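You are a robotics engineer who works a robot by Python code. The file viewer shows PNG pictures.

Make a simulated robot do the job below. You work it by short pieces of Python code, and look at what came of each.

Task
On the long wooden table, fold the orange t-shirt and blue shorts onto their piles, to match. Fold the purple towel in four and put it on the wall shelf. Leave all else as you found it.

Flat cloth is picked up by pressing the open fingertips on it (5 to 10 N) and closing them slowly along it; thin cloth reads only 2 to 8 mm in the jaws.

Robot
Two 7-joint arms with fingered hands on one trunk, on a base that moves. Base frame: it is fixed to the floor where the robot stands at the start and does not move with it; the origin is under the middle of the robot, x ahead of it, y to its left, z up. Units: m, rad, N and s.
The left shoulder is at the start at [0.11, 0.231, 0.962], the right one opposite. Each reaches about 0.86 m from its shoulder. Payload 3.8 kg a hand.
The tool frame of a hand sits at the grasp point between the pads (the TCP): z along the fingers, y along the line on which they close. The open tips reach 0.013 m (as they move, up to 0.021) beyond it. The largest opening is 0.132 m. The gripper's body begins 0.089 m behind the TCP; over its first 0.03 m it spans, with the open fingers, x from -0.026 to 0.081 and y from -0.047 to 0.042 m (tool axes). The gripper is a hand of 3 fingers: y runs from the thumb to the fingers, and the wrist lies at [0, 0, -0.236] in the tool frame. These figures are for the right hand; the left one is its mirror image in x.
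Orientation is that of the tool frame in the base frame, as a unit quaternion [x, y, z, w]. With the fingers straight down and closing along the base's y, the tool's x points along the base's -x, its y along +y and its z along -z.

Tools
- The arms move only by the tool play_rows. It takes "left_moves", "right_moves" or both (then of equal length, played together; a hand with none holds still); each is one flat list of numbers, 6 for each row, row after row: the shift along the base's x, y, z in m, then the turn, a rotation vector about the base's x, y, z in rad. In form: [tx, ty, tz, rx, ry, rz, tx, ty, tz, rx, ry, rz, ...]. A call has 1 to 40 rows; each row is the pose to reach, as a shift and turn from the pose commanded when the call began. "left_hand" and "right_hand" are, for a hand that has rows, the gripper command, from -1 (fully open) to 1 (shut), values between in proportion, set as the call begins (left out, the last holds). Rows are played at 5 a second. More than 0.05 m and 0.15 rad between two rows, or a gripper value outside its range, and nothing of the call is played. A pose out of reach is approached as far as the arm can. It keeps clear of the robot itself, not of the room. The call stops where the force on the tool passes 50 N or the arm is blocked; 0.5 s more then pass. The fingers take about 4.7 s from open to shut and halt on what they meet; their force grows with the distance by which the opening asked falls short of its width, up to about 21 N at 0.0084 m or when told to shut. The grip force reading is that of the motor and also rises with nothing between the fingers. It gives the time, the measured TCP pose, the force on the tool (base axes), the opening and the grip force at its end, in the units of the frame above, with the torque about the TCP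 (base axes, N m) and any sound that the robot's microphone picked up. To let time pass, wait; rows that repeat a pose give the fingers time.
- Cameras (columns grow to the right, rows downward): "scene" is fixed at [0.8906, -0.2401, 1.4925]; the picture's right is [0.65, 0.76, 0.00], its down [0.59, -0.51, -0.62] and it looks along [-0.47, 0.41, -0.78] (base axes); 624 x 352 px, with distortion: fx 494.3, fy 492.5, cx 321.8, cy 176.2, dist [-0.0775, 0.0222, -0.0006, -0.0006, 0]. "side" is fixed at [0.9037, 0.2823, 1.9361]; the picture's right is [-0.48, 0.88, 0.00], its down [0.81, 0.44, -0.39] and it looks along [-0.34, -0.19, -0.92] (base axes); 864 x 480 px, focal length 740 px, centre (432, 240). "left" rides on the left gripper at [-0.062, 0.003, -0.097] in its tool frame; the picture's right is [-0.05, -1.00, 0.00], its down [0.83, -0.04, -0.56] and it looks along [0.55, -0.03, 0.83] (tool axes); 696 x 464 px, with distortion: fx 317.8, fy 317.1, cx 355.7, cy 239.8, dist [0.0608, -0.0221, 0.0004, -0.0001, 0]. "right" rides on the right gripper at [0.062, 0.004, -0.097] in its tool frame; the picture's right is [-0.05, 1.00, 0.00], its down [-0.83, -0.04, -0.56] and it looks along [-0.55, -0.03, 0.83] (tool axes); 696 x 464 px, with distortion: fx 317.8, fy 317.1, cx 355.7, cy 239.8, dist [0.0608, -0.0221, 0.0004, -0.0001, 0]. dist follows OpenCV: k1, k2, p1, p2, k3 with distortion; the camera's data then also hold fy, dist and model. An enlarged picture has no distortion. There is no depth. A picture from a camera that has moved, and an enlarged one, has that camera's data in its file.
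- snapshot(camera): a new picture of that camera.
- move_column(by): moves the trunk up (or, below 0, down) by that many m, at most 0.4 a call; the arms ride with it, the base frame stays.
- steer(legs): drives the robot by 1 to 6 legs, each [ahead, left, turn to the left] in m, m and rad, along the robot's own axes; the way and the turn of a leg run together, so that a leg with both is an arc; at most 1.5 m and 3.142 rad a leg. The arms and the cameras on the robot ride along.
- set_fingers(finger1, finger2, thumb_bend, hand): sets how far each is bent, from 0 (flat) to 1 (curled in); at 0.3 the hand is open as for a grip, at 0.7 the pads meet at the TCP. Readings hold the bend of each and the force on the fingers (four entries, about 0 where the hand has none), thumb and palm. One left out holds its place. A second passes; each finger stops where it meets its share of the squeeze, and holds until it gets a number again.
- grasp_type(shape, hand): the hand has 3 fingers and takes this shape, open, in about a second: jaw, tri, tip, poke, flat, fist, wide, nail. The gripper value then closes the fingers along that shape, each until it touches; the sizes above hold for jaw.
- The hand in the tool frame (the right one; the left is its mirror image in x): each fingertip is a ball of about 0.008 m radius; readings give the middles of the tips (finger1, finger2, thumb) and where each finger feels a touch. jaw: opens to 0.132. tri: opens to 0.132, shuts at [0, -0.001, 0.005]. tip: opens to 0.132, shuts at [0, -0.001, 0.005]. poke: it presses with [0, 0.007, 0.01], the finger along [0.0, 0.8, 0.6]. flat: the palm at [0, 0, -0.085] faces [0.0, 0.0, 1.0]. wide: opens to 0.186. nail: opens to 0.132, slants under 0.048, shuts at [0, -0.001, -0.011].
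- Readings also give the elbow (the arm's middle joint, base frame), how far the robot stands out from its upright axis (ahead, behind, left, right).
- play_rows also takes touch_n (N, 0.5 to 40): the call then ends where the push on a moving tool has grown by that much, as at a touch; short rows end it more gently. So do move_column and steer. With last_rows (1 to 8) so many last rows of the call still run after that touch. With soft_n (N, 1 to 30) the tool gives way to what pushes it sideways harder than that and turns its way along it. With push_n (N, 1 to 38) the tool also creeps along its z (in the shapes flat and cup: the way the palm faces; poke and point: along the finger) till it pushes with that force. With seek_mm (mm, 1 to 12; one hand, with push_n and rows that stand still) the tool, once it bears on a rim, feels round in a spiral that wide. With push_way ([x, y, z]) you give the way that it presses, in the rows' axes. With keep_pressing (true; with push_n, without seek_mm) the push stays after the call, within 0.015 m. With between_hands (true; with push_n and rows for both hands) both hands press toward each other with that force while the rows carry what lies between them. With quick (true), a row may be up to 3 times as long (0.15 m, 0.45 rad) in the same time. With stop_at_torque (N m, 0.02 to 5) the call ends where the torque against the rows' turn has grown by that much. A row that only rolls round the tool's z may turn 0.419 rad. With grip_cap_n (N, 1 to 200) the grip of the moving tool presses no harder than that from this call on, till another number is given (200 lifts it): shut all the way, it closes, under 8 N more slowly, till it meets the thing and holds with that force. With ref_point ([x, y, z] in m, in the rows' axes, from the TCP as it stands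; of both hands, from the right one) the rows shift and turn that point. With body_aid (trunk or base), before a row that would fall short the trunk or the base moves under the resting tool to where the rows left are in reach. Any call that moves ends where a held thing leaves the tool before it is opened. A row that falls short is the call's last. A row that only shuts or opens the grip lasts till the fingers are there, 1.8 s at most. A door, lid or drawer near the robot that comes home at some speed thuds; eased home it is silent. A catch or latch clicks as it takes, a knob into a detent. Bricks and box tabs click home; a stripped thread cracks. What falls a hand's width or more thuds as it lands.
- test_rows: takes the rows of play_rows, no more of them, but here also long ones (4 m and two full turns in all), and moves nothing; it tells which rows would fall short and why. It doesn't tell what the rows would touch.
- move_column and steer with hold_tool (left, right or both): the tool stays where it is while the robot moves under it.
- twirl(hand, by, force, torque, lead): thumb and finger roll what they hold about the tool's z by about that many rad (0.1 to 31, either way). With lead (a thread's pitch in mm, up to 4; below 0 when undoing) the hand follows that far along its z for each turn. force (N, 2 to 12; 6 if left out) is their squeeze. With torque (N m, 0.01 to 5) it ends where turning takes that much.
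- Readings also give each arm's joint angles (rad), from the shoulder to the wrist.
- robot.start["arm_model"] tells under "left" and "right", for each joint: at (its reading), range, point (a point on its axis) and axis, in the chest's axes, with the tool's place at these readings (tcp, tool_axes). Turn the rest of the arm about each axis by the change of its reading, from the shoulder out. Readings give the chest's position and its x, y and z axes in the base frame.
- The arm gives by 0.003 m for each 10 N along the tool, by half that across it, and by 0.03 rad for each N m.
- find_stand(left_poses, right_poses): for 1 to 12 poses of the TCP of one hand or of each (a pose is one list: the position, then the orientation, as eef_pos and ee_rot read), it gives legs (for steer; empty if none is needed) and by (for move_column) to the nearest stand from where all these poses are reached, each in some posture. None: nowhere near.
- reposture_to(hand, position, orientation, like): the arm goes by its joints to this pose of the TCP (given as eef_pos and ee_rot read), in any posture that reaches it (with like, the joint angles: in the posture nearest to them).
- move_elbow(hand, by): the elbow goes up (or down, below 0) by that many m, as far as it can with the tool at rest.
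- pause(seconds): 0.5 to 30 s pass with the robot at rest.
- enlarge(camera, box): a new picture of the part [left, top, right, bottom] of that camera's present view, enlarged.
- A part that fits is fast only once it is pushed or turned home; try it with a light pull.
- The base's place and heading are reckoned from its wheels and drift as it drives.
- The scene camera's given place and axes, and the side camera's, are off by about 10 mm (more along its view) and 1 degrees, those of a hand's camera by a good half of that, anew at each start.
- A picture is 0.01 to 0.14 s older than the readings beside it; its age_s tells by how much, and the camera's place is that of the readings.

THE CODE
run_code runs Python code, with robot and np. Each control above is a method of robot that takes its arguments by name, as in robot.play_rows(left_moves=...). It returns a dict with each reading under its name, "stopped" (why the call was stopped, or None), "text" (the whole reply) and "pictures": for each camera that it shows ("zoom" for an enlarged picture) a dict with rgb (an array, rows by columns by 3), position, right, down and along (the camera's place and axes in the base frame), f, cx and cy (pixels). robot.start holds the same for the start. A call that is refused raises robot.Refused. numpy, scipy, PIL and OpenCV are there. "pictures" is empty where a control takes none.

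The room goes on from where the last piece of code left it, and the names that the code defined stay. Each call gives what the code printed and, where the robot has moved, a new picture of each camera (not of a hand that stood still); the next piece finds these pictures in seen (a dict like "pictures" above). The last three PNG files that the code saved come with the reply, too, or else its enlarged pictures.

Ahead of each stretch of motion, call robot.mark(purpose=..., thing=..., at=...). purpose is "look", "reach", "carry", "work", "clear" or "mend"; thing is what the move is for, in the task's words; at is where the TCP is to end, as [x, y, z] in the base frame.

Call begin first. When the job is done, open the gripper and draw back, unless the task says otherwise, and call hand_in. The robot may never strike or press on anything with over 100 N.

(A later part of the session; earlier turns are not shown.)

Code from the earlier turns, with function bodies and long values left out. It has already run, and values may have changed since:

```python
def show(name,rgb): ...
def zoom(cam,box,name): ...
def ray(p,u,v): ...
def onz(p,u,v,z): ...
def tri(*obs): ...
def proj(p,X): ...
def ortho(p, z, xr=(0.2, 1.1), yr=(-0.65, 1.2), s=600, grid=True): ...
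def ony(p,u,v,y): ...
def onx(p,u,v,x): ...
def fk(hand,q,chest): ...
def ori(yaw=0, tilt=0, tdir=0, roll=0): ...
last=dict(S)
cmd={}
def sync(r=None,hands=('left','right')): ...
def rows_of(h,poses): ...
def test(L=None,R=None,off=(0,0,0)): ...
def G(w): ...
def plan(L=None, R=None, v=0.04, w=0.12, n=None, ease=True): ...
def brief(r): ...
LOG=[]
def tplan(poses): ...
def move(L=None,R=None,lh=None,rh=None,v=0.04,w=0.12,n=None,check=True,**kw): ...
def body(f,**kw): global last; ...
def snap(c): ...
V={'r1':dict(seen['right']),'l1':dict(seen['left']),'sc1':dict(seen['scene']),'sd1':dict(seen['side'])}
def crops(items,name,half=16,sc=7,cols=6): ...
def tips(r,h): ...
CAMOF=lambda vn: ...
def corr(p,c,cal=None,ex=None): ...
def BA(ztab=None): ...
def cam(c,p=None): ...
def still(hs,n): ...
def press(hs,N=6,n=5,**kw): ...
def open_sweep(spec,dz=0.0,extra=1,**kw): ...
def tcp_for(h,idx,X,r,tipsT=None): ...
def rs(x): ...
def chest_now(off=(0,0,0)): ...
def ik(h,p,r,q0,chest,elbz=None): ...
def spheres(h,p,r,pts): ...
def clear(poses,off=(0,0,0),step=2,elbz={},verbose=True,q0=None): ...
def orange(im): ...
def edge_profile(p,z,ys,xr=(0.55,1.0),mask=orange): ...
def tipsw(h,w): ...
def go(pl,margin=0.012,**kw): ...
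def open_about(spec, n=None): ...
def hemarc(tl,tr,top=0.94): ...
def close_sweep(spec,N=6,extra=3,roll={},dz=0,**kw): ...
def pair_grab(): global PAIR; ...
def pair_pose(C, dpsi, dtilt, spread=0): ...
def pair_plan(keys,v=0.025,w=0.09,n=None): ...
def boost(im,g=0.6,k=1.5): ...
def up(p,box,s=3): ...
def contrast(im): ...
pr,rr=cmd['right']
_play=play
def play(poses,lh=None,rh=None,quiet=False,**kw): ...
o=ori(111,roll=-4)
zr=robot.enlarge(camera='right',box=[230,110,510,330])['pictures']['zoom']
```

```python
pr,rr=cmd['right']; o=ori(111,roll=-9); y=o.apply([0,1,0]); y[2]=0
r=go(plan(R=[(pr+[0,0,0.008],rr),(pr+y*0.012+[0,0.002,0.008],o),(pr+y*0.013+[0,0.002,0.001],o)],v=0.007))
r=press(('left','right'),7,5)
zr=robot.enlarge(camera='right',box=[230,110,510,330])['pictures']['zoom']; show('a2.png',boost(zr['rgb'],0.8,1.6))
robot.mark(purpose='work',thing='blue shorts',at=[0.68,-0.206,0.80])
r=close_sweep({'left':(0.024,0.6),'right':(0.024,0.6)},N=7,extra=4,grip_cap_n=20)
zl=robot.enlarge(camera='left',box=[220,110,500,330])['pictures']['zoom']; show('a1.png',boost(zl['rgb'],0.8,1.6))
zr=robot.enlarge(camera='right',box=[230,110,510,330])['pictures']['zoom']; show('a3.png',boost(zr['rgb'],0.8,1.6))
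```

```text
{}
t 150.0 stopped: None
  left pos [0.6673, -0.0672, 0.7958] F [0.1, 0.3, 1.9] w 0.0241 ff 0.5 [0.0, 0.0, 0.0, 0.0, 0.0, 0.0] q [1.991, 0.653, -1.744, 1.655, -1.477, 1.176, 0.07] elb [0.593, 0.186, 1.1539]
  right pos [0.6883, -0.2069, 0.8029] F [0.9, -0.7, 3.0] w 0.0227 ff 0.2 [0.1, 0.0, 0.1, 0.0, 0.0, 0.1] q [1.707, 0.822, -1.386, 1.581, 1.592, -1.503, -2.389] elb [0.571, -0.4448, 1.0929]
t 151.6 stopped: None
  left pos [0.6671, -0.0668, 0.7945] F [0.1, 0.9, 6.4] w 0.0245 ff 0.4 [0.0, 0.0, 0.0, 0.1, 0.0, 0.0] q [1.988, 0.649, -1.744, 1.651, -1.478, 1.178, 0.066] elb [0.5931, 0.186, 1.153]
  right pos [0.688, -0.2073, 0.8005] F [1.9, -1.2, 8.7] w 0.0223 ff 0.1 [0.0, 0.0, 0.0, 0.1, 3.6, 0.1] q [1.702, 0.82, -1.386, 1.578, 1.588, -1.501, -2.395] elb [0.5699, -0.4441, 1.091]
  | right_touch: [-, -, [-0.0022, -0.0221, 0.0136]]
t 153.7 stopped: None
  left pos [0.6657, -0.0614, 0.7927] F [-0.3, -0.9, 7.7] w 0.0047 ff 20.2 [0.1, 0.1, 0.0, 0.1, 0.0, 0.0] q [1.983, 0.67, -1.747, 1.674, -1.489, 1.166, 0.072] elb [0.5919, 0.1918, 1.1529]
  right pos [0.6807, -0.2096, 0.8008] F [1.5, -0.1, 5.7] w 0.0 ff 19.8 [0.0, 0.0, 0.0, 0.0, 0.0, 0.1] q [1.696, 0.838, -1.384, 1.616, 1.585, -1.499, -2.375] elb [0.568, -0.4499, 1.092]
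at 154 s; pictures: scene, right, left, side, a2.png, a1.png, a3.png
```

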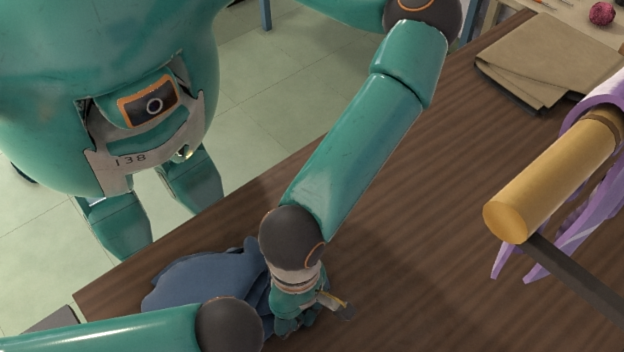

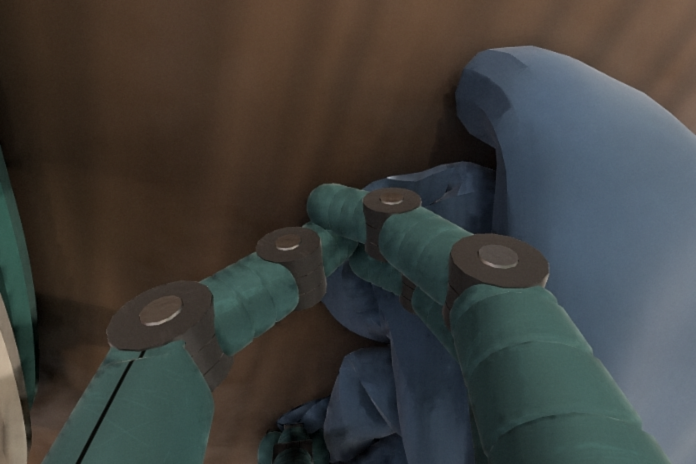

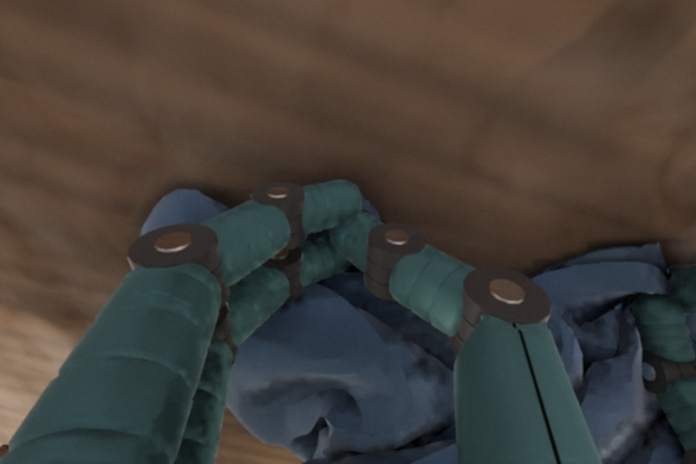

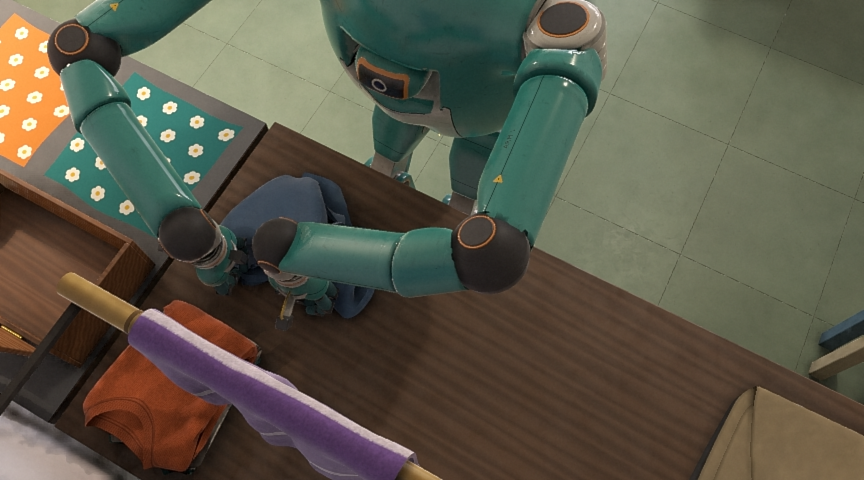

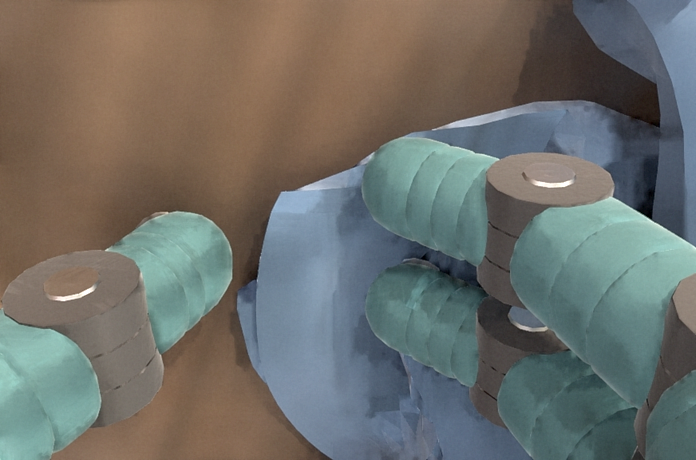

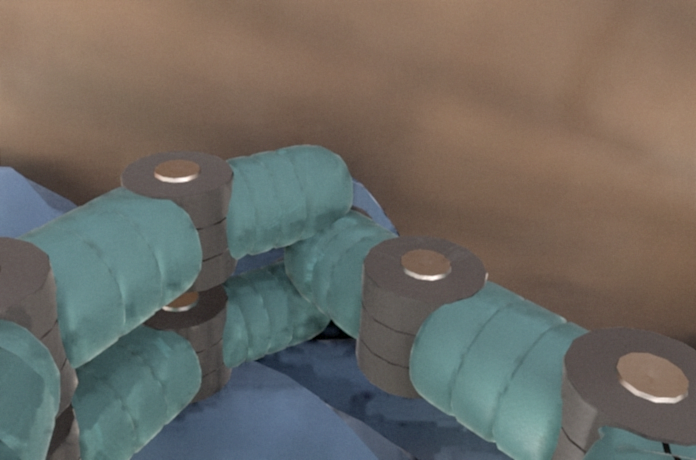

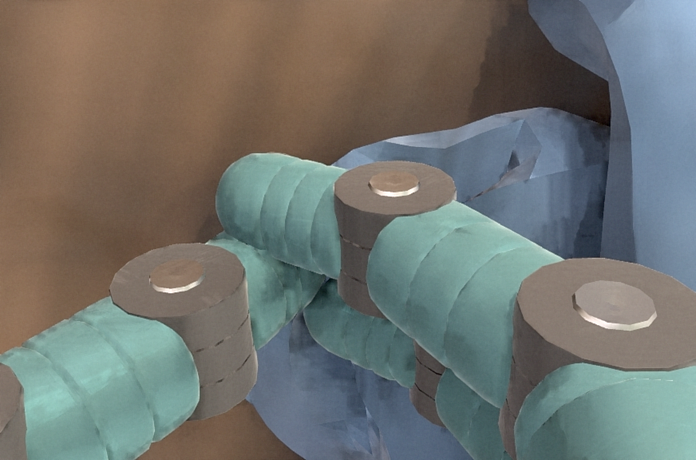

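```python
robot.mark(purpose='carry',thing='blue shorts',at=[0.676,-0.06,0.815])
pl_,rl=cmd['left']; pr,rr=cmd['right']
try: r=go(plan(L=[(pl_+[0.012,0.004,0.02],rl)],R=[(pr+[0.012,0.002,0.02],rr)],v=0.008))
except RuntimeError as e: print(e)
zl=robot.enlarge(camera='left',box=[220,110,500,330])['pictures']['zoom']; show('a1.png',boost(zl['rgb'],0.8,1.6))
zr=robot.enlarge(camera='right',box=[230,110,510,330])['pictures']['zoom']; show('a3.png',boost(zr['rgb'],0.8,1.6))
```

```text
{('arms',): (np.float64(0.047), 0, 'hand', 'hand')}
t 154.7 stopped: stopped in row 4 (left hand): the held thing left the tool; the commanded pose is now the measured one
  left pos [0.6767, -0.0563, 0.8082] F [0.3, -0.3, -0.2] w 0.0 ff 20.6 [0.0, 0.0, 0.0, 0.0, 0.0, 0.0] q [2.0, 0.689, -1.73, 1.655, -1.459, 1.196, 0.03] elb [0.5911, 0.1959, 1.16]
  right pos [0.6912, -0.2079, 0.8161] F [-0.3, -0.1, -0.3] w 0.0 ff 19.9 [0.0, 0.0, 0.0, 0.1, 0.0, 0.0] q [1.723, 0.831, -1.368, 1.583, 1.606, -1.527, -2.396] elb [0.571, -0.4459, 1.0991]
stopped: stopped in row 4 (left hand): the held thing left the tool; the commanded pose is now the measured one
at 155 s; pictures: scene, right, left, side, a1.png, a3.png
```

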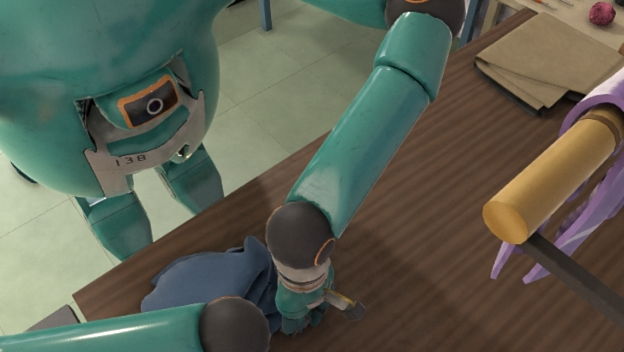

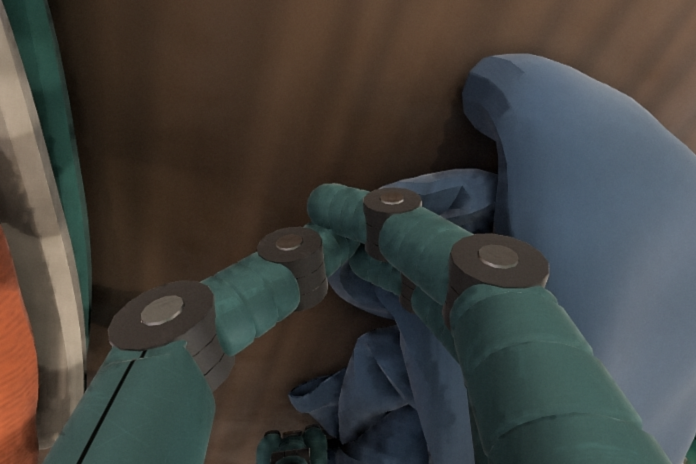

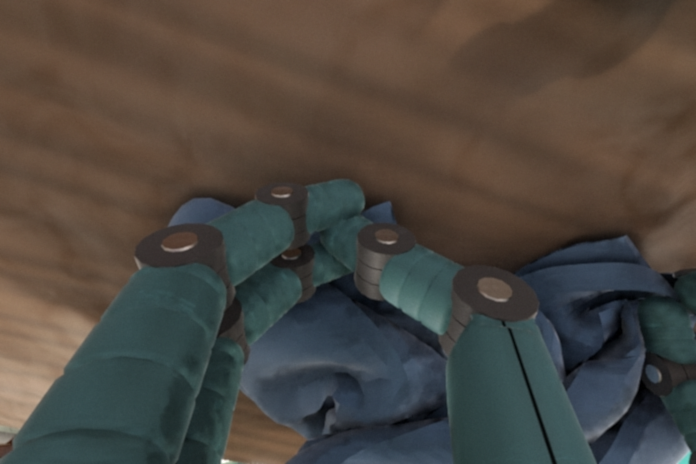

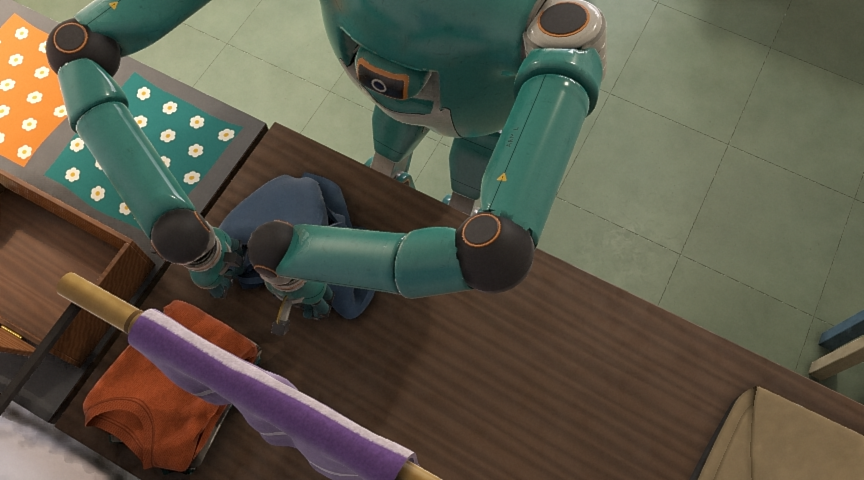

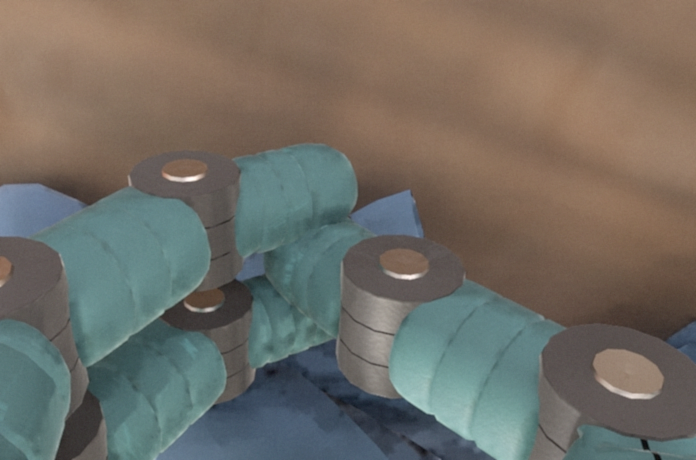

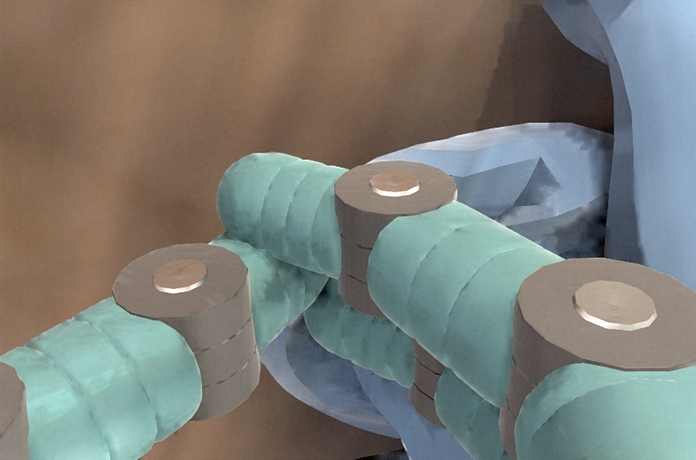

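```python
L3=cam('left',zl); print('corner',onz(L3,410,190,0.788).round(3),onz(L3,352,215,0.788).round(3),onz(L3,422,238,0.788).round(3),onz(L3,240,258,0.788).round(3))
print(tips(last,'left'))
cs=cam('side',snap('side')); cr=cam('right',snap('right'))
print('W1 by right cam',onz(cr,289,396,0.79).round(3))
```

```text
corner [ 0.685 -0.072  0.788] [ 0.676 -0.062  0.788] [ 0.675 -0.078  0.788] [ 0.658 -0.042  0.788]
[[ 0.68803742 -0.0521857   0.80554756]
 [ 0.66454565 -0.05922007  0.80649854]
 [ 0.67573709 -0.05576079  0.80932785]]
W1 by right cam [ 0.684 -0.075  0.79 ]
at 155 s; pictures: none, as the robot has not moved
```

```python
robot.mark(purpose='mend',thing='blue shorts',at=[0.752,-0.02,0.795])
pl_,rl=cmd['left']; pr,rr=cmd['right']
r=go(plan(L=[((0.675,-0.066,0.806),rl),((0.674,-0.067,0.799),rl)],R=[(pr+[0,0,0.03],rr),((0.68,-0.25,0.93),ori(100))],v=0.025),rh=G(0.05),quiet=True)
r=press(('left',),5,4)
pl_,rl=cmd['left']
r=go(plan(L=[(pl_+[0.078,0.047,0],rl)],v=0.012),push_n=5)
zl=robot.enlarge(camera='left',box=[150,110,560,400])['pictures']['zoom']; show('a1.png',boost(zl['rgb'],0.8,1.6))
```

```text
{('arms',): (np.float64(0.045), 1, 'hand', 'hand')}
t 157.8 stopped: None
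  left pos [0.6743, -0.0667, 0.7929] F [-0.1, 0.7, 5.3] w 0.0 ff 20.2 [0.1, 0.0, 0.0, 0.1, 0.0, 0.1] q [1.976, 0.646, -1.737, 1.623, -1.478, 1.18, 0.044] elb [0.5934, 0.1849, 1.1501]
  right pos [0.6795, -0.2499, 0.9304] F [0.3, 0.1, -0.5] w 0.0497 ff 0.1 [0.0, 0.0, 0.1, 0.0, 0.0, 0.1] q [1.827, 1.11, -1.244, 1.861, 1.686, -1.574, -2.155] elb [0.5339, -0.5109, 1.1621]
{}
t 160.2 stopped: None
  left pos [0.7509, -0.0208, 0.7926] F [-1.6, -1.3, 3.4] w 0.0 ff 20.2 [0.0, 0.2, 0.0, 0.1, 0.0, 0.1] q [1.923, 0.674, -1.707, 1.354, -1.419, 1.22, -0.264] elb [0.5919, 0.1979, 1.1362]
  right pos [0.6794, -0.2501, 0.9305] F [0.3, -0.1, -0.5] w 0.0497 ff 0.1 [0.0, 0.0, 0.0, 0.0, 0.0, 0.1] q [1.829, 1.11, -1.244, 1.861, 1.686, -1.576, -2.155] elb [0.5339, -0.5109, 1.1621]
at 160 s; pictures: scene, right, left, side, a1.png
```

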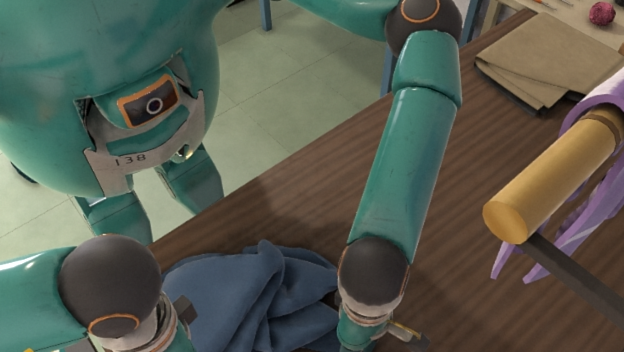

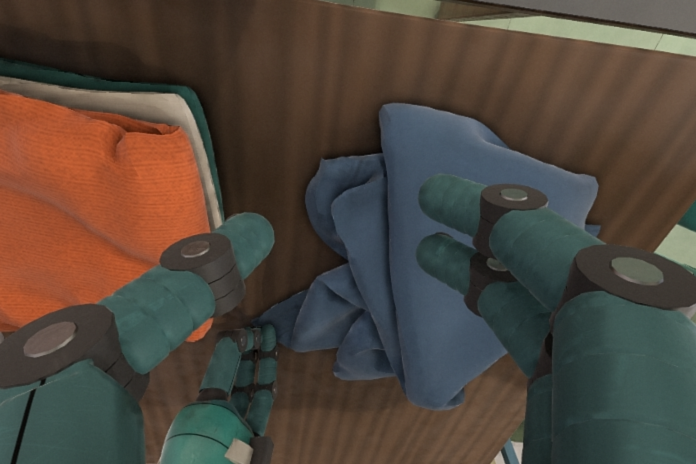

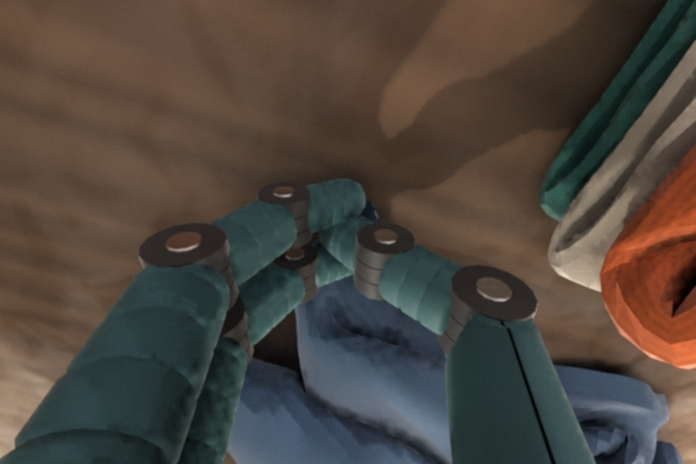

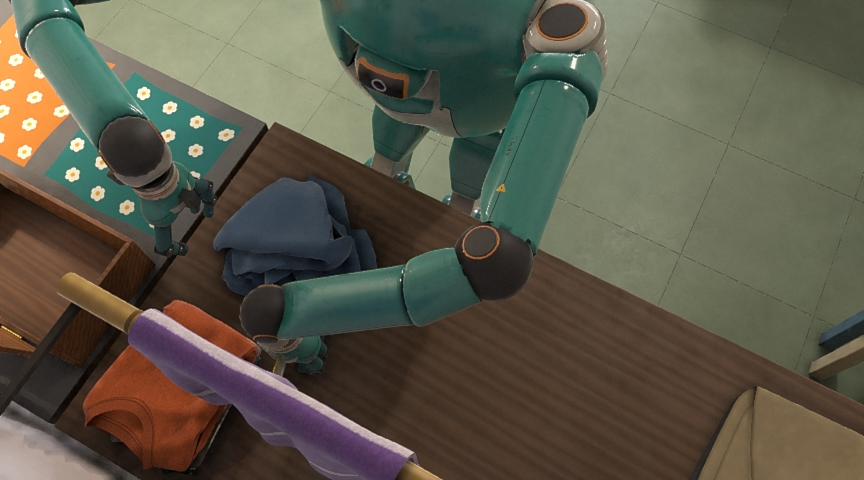

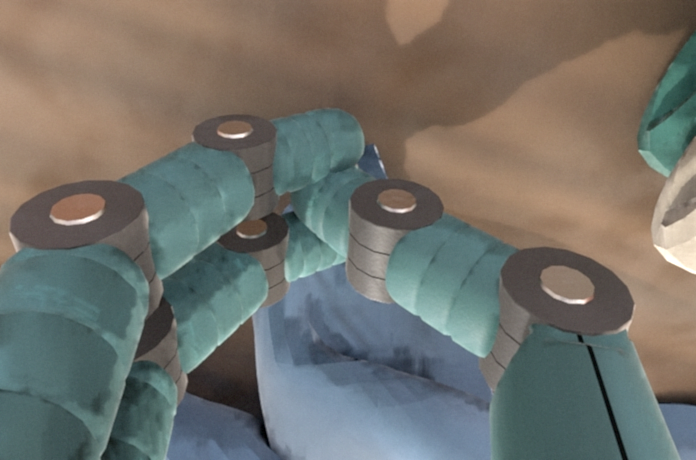

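```python
zr=robot.enlarge(camera='right',box=[230,240,420,400])['pictures']['zoom']; show('a2.png',contrast(boost(zr['rgb'],0.8,1.6)))
show('o1.png',boost(ortho(cam('right',snap('right')),0.79,xr=(0.45,0.85),yr=(-0.3,0.1),s=2000),0.8,1.6))
```

```text
at 160 s; pictures: a2.png, o1.png
```

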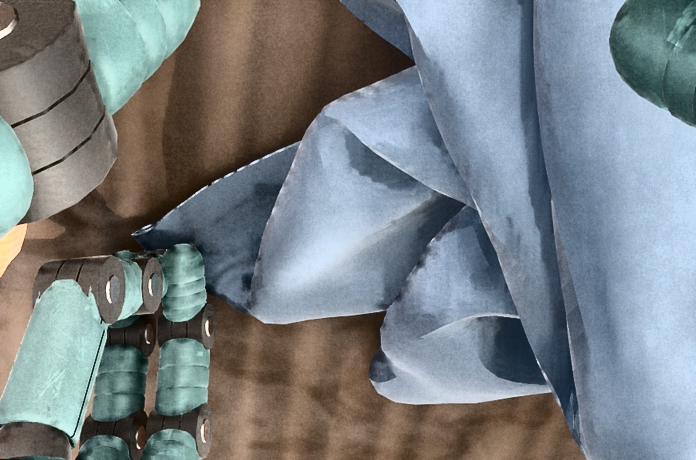

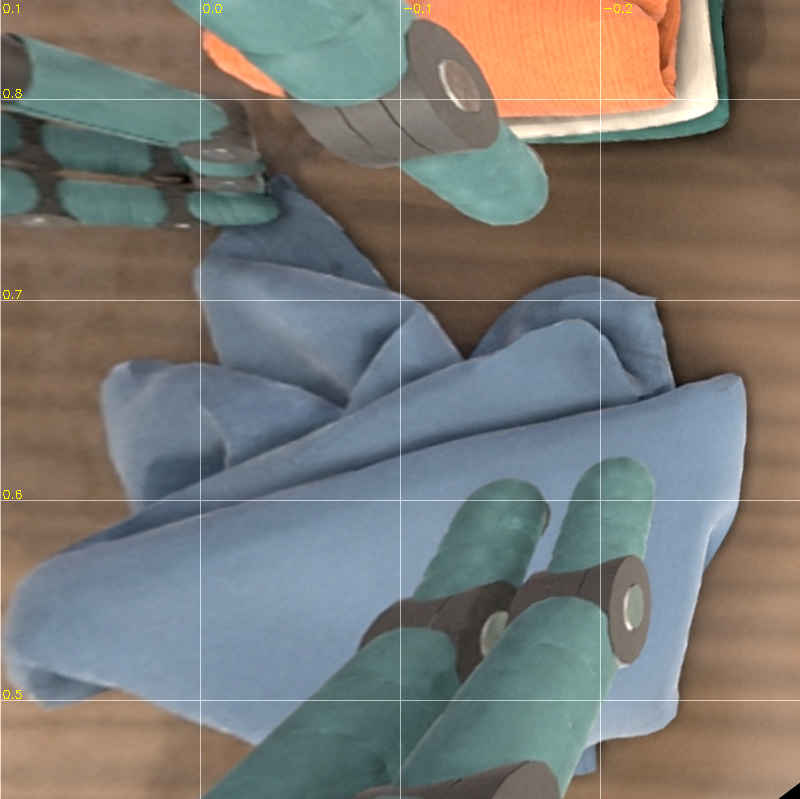

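```python
robot.mark(purpose='work',thing='blue shorts',at=[0.775,0.22,0.795])
pl_,rl=cmd['left']
r=go(plan(L=[(pl_+[0.025,0.05,0],rl),(pl_+[0.025,0.24,0],ori(45,roll=-2))],v=0.016),push_n=6)
z=robot.enlarge(camera='scene',box=[200,170,500,352])['pictures']['zoom']; show('a2.png',boost(z['rgb'],0.8,1.4))
```

```text
{}
t 164.7 stopped: None
  left pos [0.7771, 0.219, 0.7921] F [-0.3, -2.8, 5.6] w 0.0 ff 19.7 [0.0, 0.0, 0.1, 0.0, 0.0, 0.0] q [1.789, 1.119, -1.698, 1.33, -1.372, 1.197, -0.227] elb [0.534, 0.335, 1.1399]
  right pos [0.6794, -0.2504, 0.9304] F [0.3, -0.4, -0.4] w 0.0497 ff 0.1 [0.0, 0.1, 0.0, 0.0, 0.1, 0.0] q [1.829, 1.11, -1.244, 1.861, 1.686, -1.576, -2.155] elb [0.5339, -0.5109, 1.1621]
at 165 s; pictures: scene, left, side, a2.png
```

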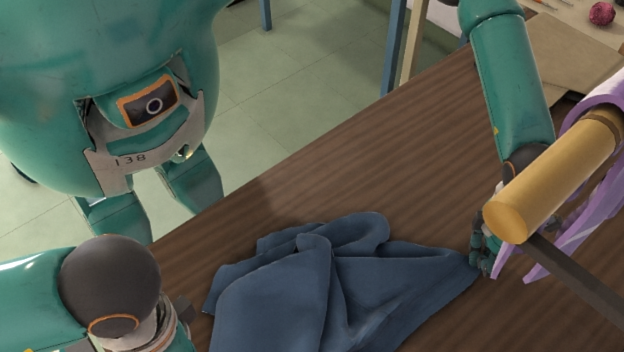

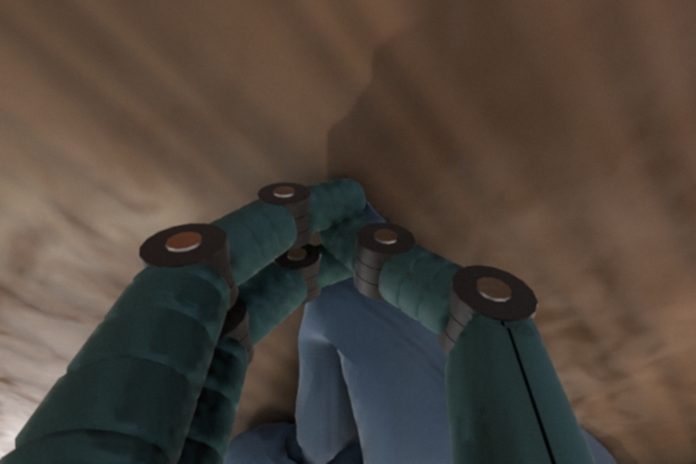

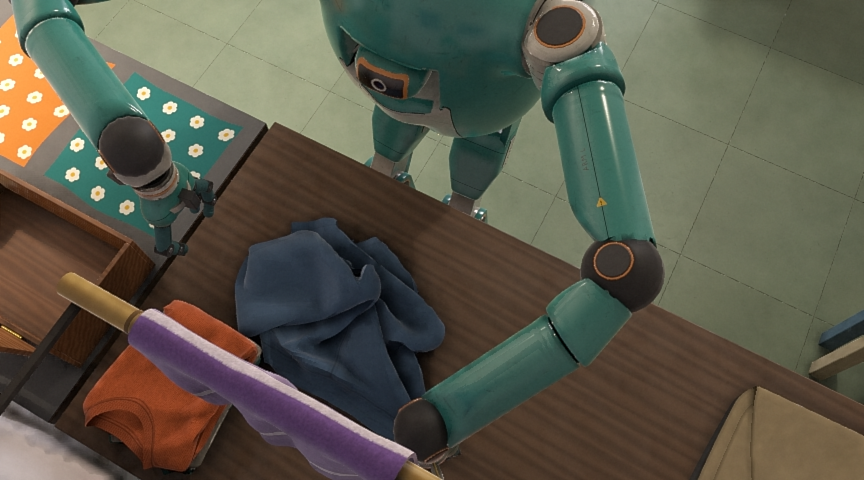

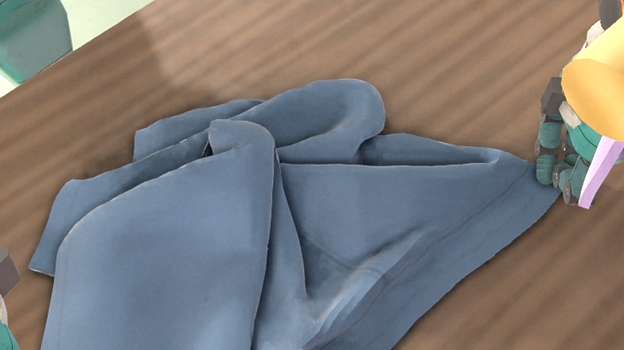

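```python
show('o1.png',boost(ortho(cam('right',snap('right')),0.79,xr=(0.42,0.88),yr=(-0.3,0.3),s=1500),0.8,1.6))
zs=robot.enlarge(camera='side',box=[220,200,460,450])['pictures']['zoom']
show('o2.png',boost(ortho(cam('side',zs),0.79,xr=(0.42,0.88),yr=(-0.3,0.3),s=1500),0.8,1.6))
zr=robot.enlarge(camera='right',box=[200,180,480,440])['pictures']['zoom']; show('a2.png',contrast(boost(zr['rgb'],0.8,1.6)))
```

```text
at 165 s; pictures: o1.png, o2.png, a2.png
```

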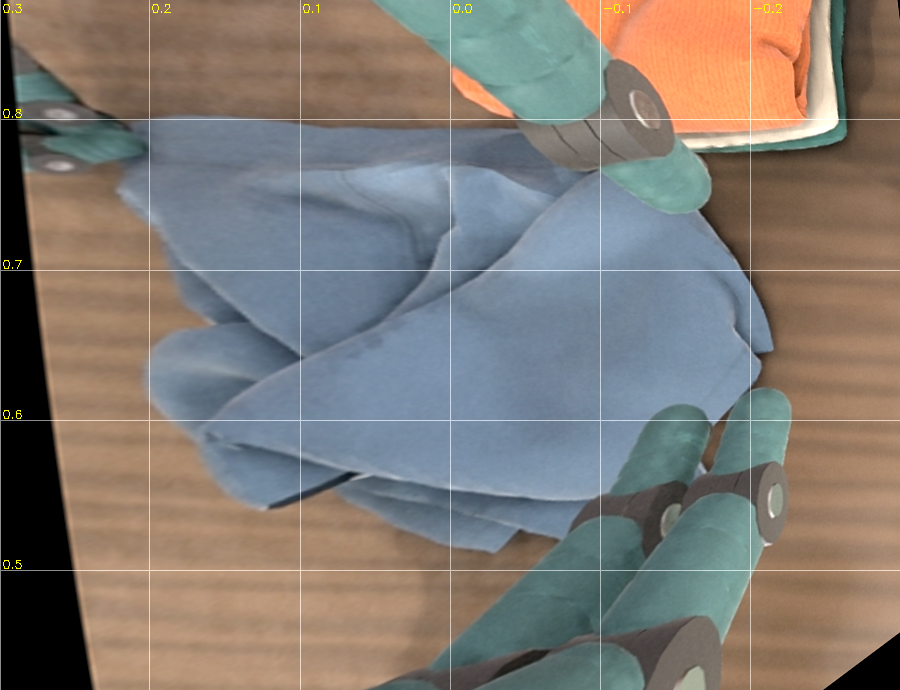

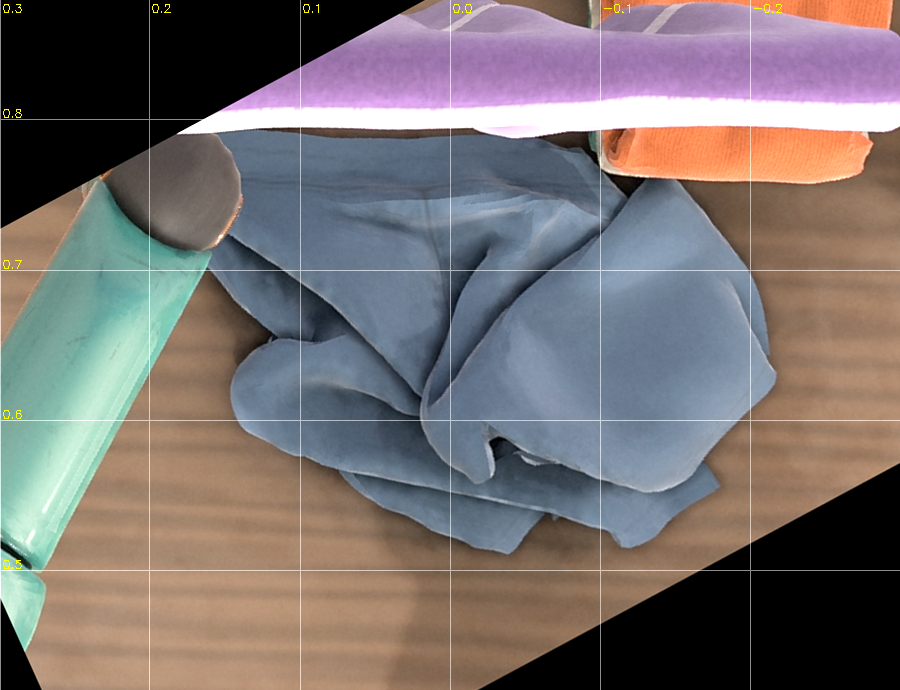

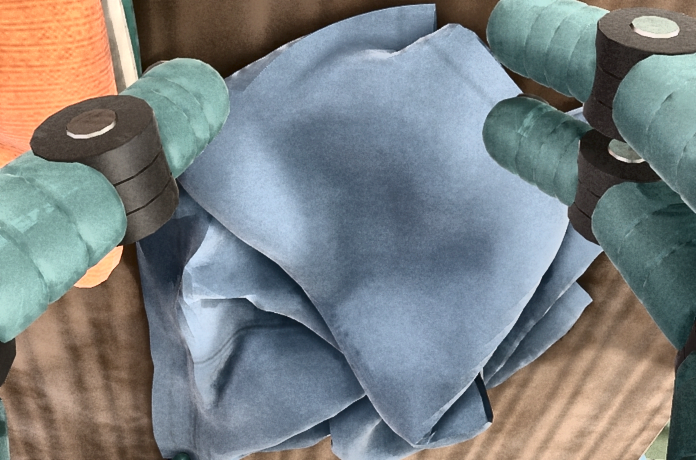

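```python
robot.mark(purpose='reach',thing='blue shorts',at=[0.77,0.195,0.825])
pl_,rl=cmd['left']
r=go(plan(L=[(pl_+[0,0,0.02],rl),((0.77,0.205,0.828),ori(75)),((0.768,0.195,0.828),ori(100))],v=0.012,w=0.1),lh=G(0.05))
show('o1.png',boost(ortho(cam('left',snap('left')),0.787,xr=(0.65,0.87),yr=(0.05,0.3),s=2800),0.8,1.6)); print(tips(last,'left'))
```

```text
{('left', 'towel'): (np.float64(0.044), 6, 'fore')}
t 168.5 stopped: None
  left pos [0.768, 0.1957, 0.8247] F [0.2, -0.2, -0.1] w 0.0504 ff 0.1 [0.0, 0.0, 0.0, 0.0, 0.1, 0.0] q [1.883, 1.164, -1.735, 1.456, -1.351, 1.192, 0.815] elb [0.5279, 0.339, 1.1659]
  right pos [0.6798, -0.25, 0.9304] F [0.4, -0.3, -0.3] w 0.0497 ff 0.0 [0.0, 0.0, 0.1, 0.0, 0.0, 0.1] q [1.829, 1.11, -1.243, 1.862, 1.688, -1.576, -2.155] elb [0.5339, -0.5109, 1.1621]
[[0.73266993 0.20156335 0.82009813]
 [0.73771279 0.17828229 0.81998955]
 [0.80143615 0.20239977 0.82070414]]
at 168 s; pictures: scene, left, side, o1.png
```

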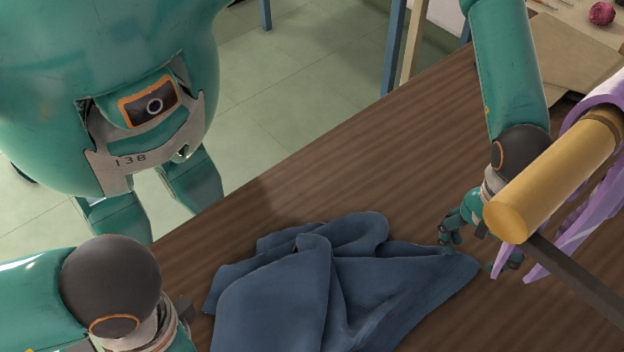

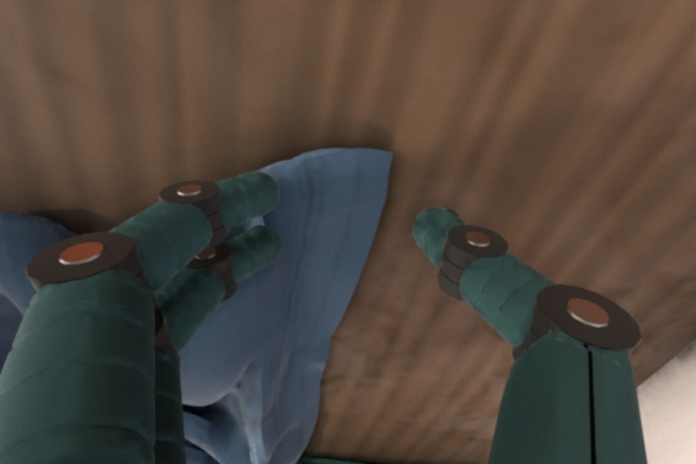

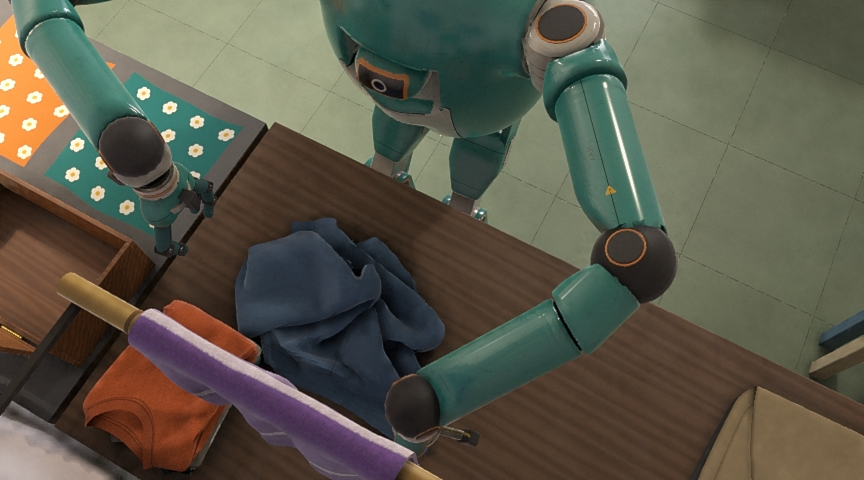

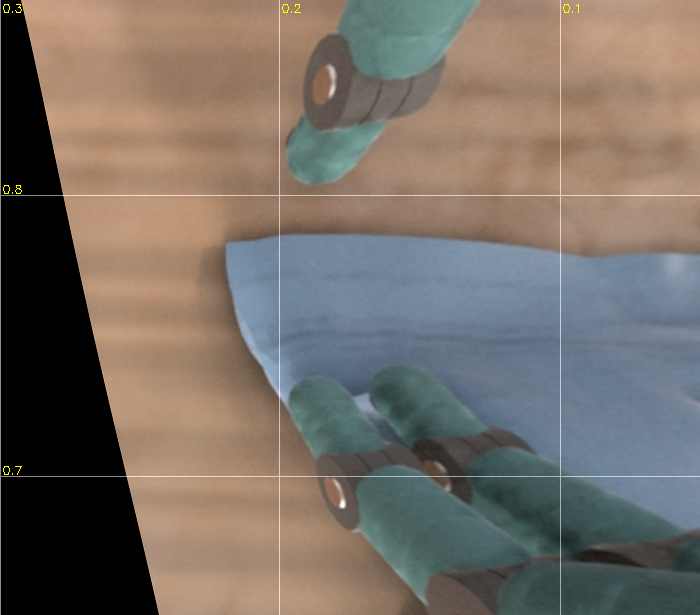

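```python
robot.mark(purpose='reach',thing='blue shorts',at=[0.765,0.176,0.795])
r=go(plan(L=[((0.766,0.183,0.824),ori(30)),((0.765,0.176,0.812),ori(2,roll=-1.5)),((0.765,0.176,0.799),ori(2,roll=-1.5))],v=0.012,w=0.12),quiet=True)
r=press(('left',),7,5)
robot.mark(purpose='work',thing='blue shorts',at=[0.765,0.158,0.795])
r=close_sweep({'left':(0.05,-0.7)},N=7,extra=3,grip_cap_n=20)
zl=robot.enlarge(camera='left',box=[220,110,500,330])['pictures']['zoom']; show('a1.png',boost(zl['rgb'],0.8,1.6))
```

```text
{('left', 'towel'): (np.float64(0.047), 3, 'fore')}
t 174.1 stopped: None
  left pos [0.7648, 0.1767, 0.7963] F [-0.3, 0.0, 6.8] w 0.0497 ff 0.0 [0.0, 0.0, 0.1, 0.0, 0.1, 0.0] q [1.794, 1.114, -1.651, 1.47, -1.459, 1.199, -0.81] elb [0.5359, 0.3329, 1.14]
  right pos [0.6794, -0.2499, 0.9299] F [0.5, 0.0, -0.6] w 0.0497 ff 0.1 [0.1, 0.0, 0.0, 0.0, 0.1, 0.0] q [1.833, 1.112, -1.243, 1.862, 1.688, -1.578, -2.154] elb [0.5339, -0.5109, 1.1608]
t 177.0 stopped: None
  left pos [0.7661, 0.1587, 0.7962] F [0.5, -0.5, 5.1] w 0.0036 ff 20.7 [0.0, 0.0, 0.0, 0.1, 0.0, 0.0] q [1.803, 1.077, -1.648, 1.468, -1.47, 1.208, -0.77] elb [0.5429, 0.3231, 1.138]
  right pos [0.6794, -0.25, 0.9302] F [0.6, -0.2, -0.6] w 0.0497 ff 0.1 [0.0, 0.1, 0.1, 0.0, 0.0, 0.0] q [1.833, 1.112, -1.241, 1.862, 1.688, -1.578, -2.154] elb [0.5339, -0.5109, 1.1608]
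at 177 s; pictures: scene, left, side, a1.png
```

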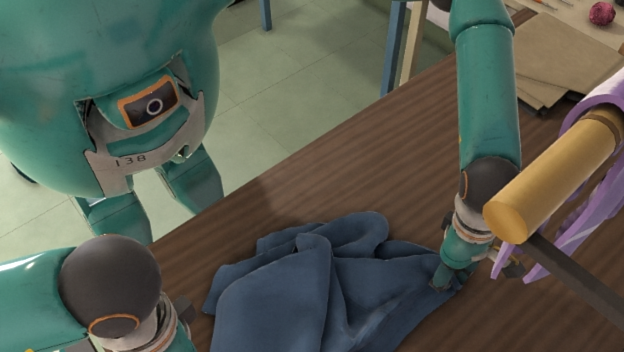

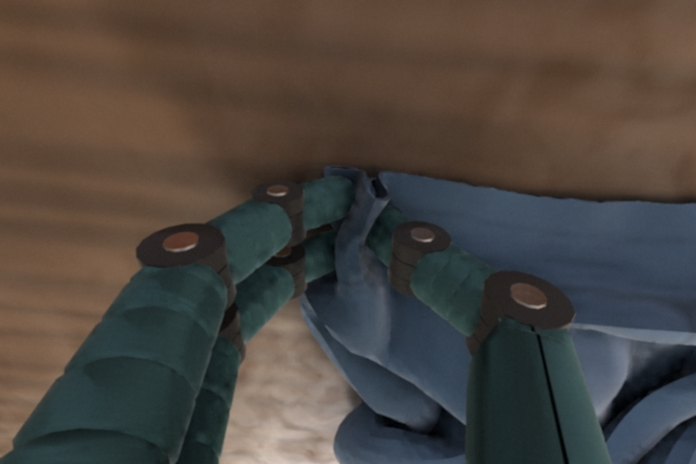

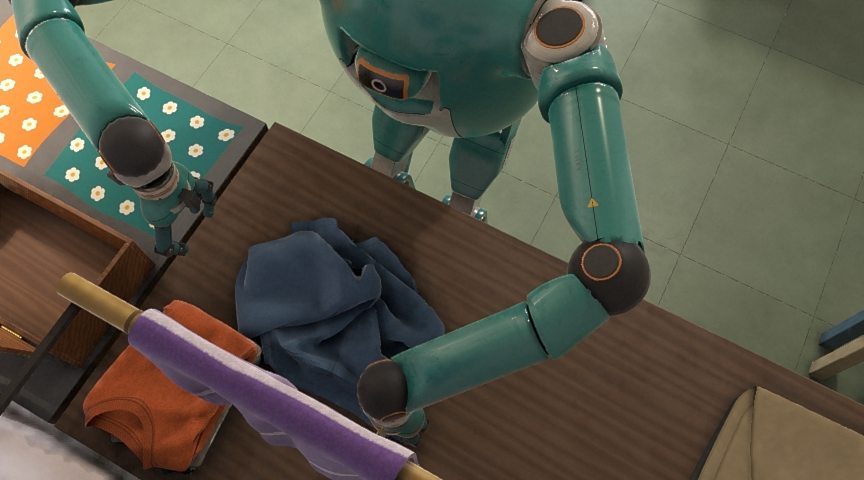

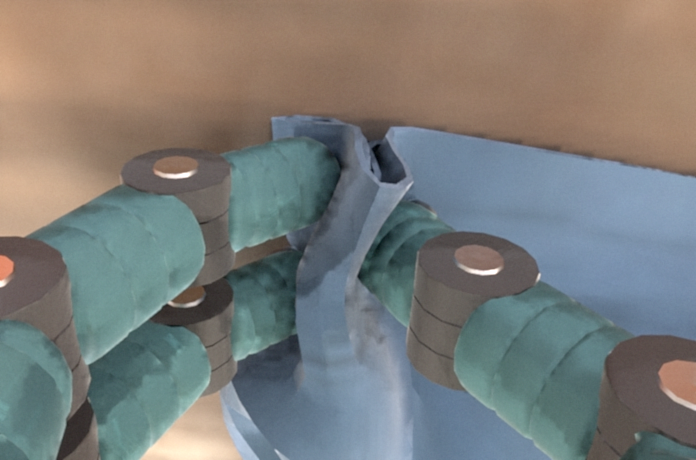

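```python
robot.mark(purpose='carry',thing='blue shorts',at=[0.67,0.46,0.98])
r=go(plan(L=[((0.76,0.165,0.85),ori(2,8)),((0.745,0.175,0.98),ori(2,32))],v=0.025),quiet=True)
r=body(robot.steer,legs=[[-0.07,0.29,0]])
z=robot.enlarge(camera='scene',box=[200,60,520,352])['pictures']['zoom']; show('a2.png',boost(z['rgb'],0.8,1.4))
```

```text
{}
t 183.1 stopped: None
  left pos [0.6776, 0.4628, 0.9768] F [0.1, -0.8, -1.4] w 0.0032 ff 19.7 [0.0, 0.0, 0.1, 0.1, 0.0, 0.0] q [2.023, 1.548, -1.539, 2.131, -1.838, 1.145, -0.393] elb [0.3699, 0.696, 1.2171]
  right pos [0.6118, 0.0371, 0.93] F [0.4, -0.1, -0.2] w 0.0497 ff 0.0 [0.1, 0.0, 0.0, 0.1, 0.0, 0.1] q [1.834, 1.112, -1.241, 1.864, 1.689, -1.58, -2.154] elb [0.466, -0.2241, 1.161]
  base [0.1319, 0.1977, -0.007] chest [0.159, 0.1976, 1.1158] [[0.9281, -0.0066, -0.3723], [0.007, 1.0, -0.0003], [0.3723, -0.0023, 0.9281]] travel [-0.414, 0.068] out [0.57, 0.28, 0.57, 0.48]
at 183 s; pictures: scene, right, left, side, a2.png
```

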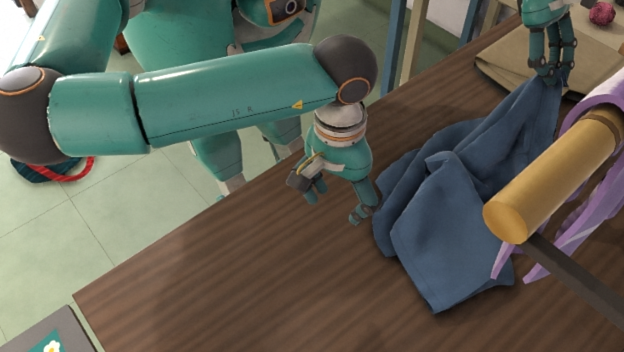

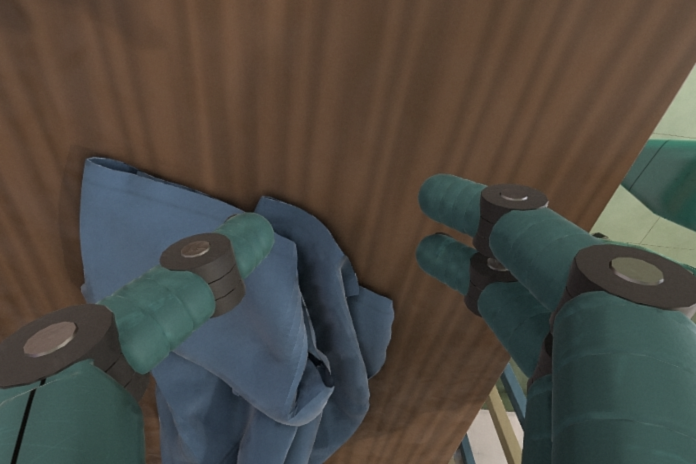

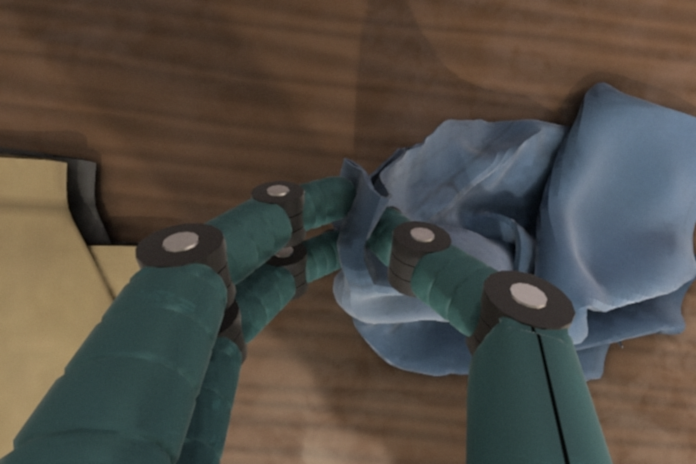

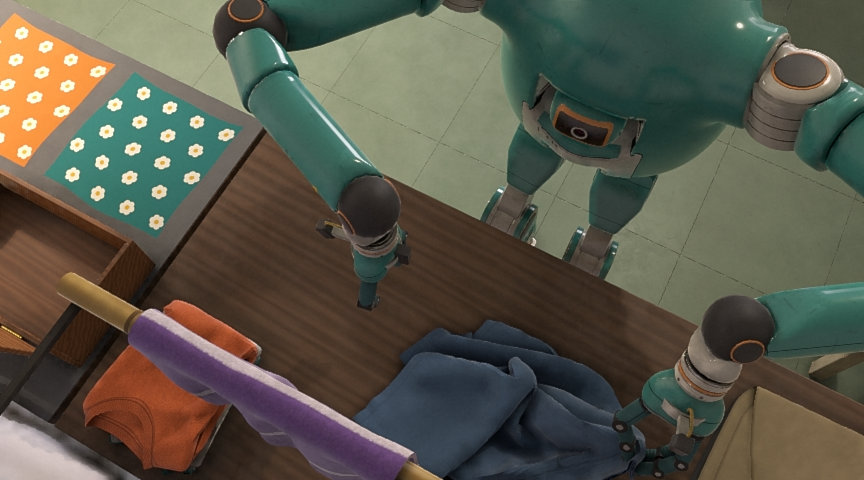

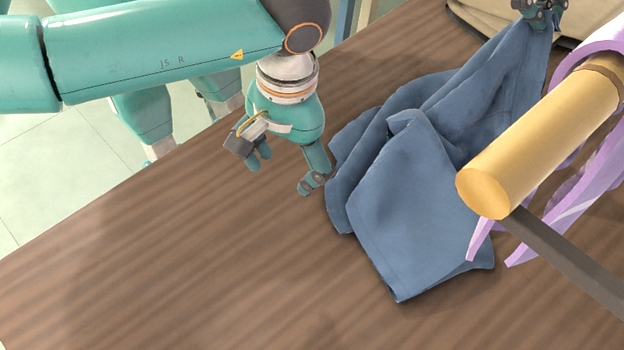

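```python
V['lk']=dict(seen['left'])
robot.mark(purpose='work',thing='blue shorts',at=[0.63,0.30,1.33])
r=go(plan(L=[((0.66,0.40,1.12),ori(2,48)),((0.635,0.31,1.33),ori(2,70))],v=0.035))
z=robot.enlarge(camera='scene',box=[300,0,560,260])['pictures']['zoom']; show('a2.png',boost(z['rgb'],0.8,1.4))
```

```text
{('left', 'shelf'): (np.float64(0.055), 0, 'cam')}
t 186.4 stopped: None
  left pos [0.6353, 0.3095, 1.3305] F [0.1, -0.7, -2.9] w 0.0032 ff 20.1 [0.0, 0.0, 0.0, 0.0, 0.0, 0.0] q [2.618, 1.216, -1.253, 2.082, -1.93, 1.628, -0.131] elb [0.393, 0.5981, 1.337]
  right pos [0.6119, 0.0369, 0.9299] F [0.3, 0.1, -0.5] w 0.0497 ff 0.0 [0.0, 0.0, 0.0, 0.0, 0.0, 0.0] q [1.834, 1.112, -1.241, 1.864, 1.689, -1.58, -2.154] elb [0.4662, -0.224, 1.1601]
at 187 s; pictures: scene, left, side, a2.png
```

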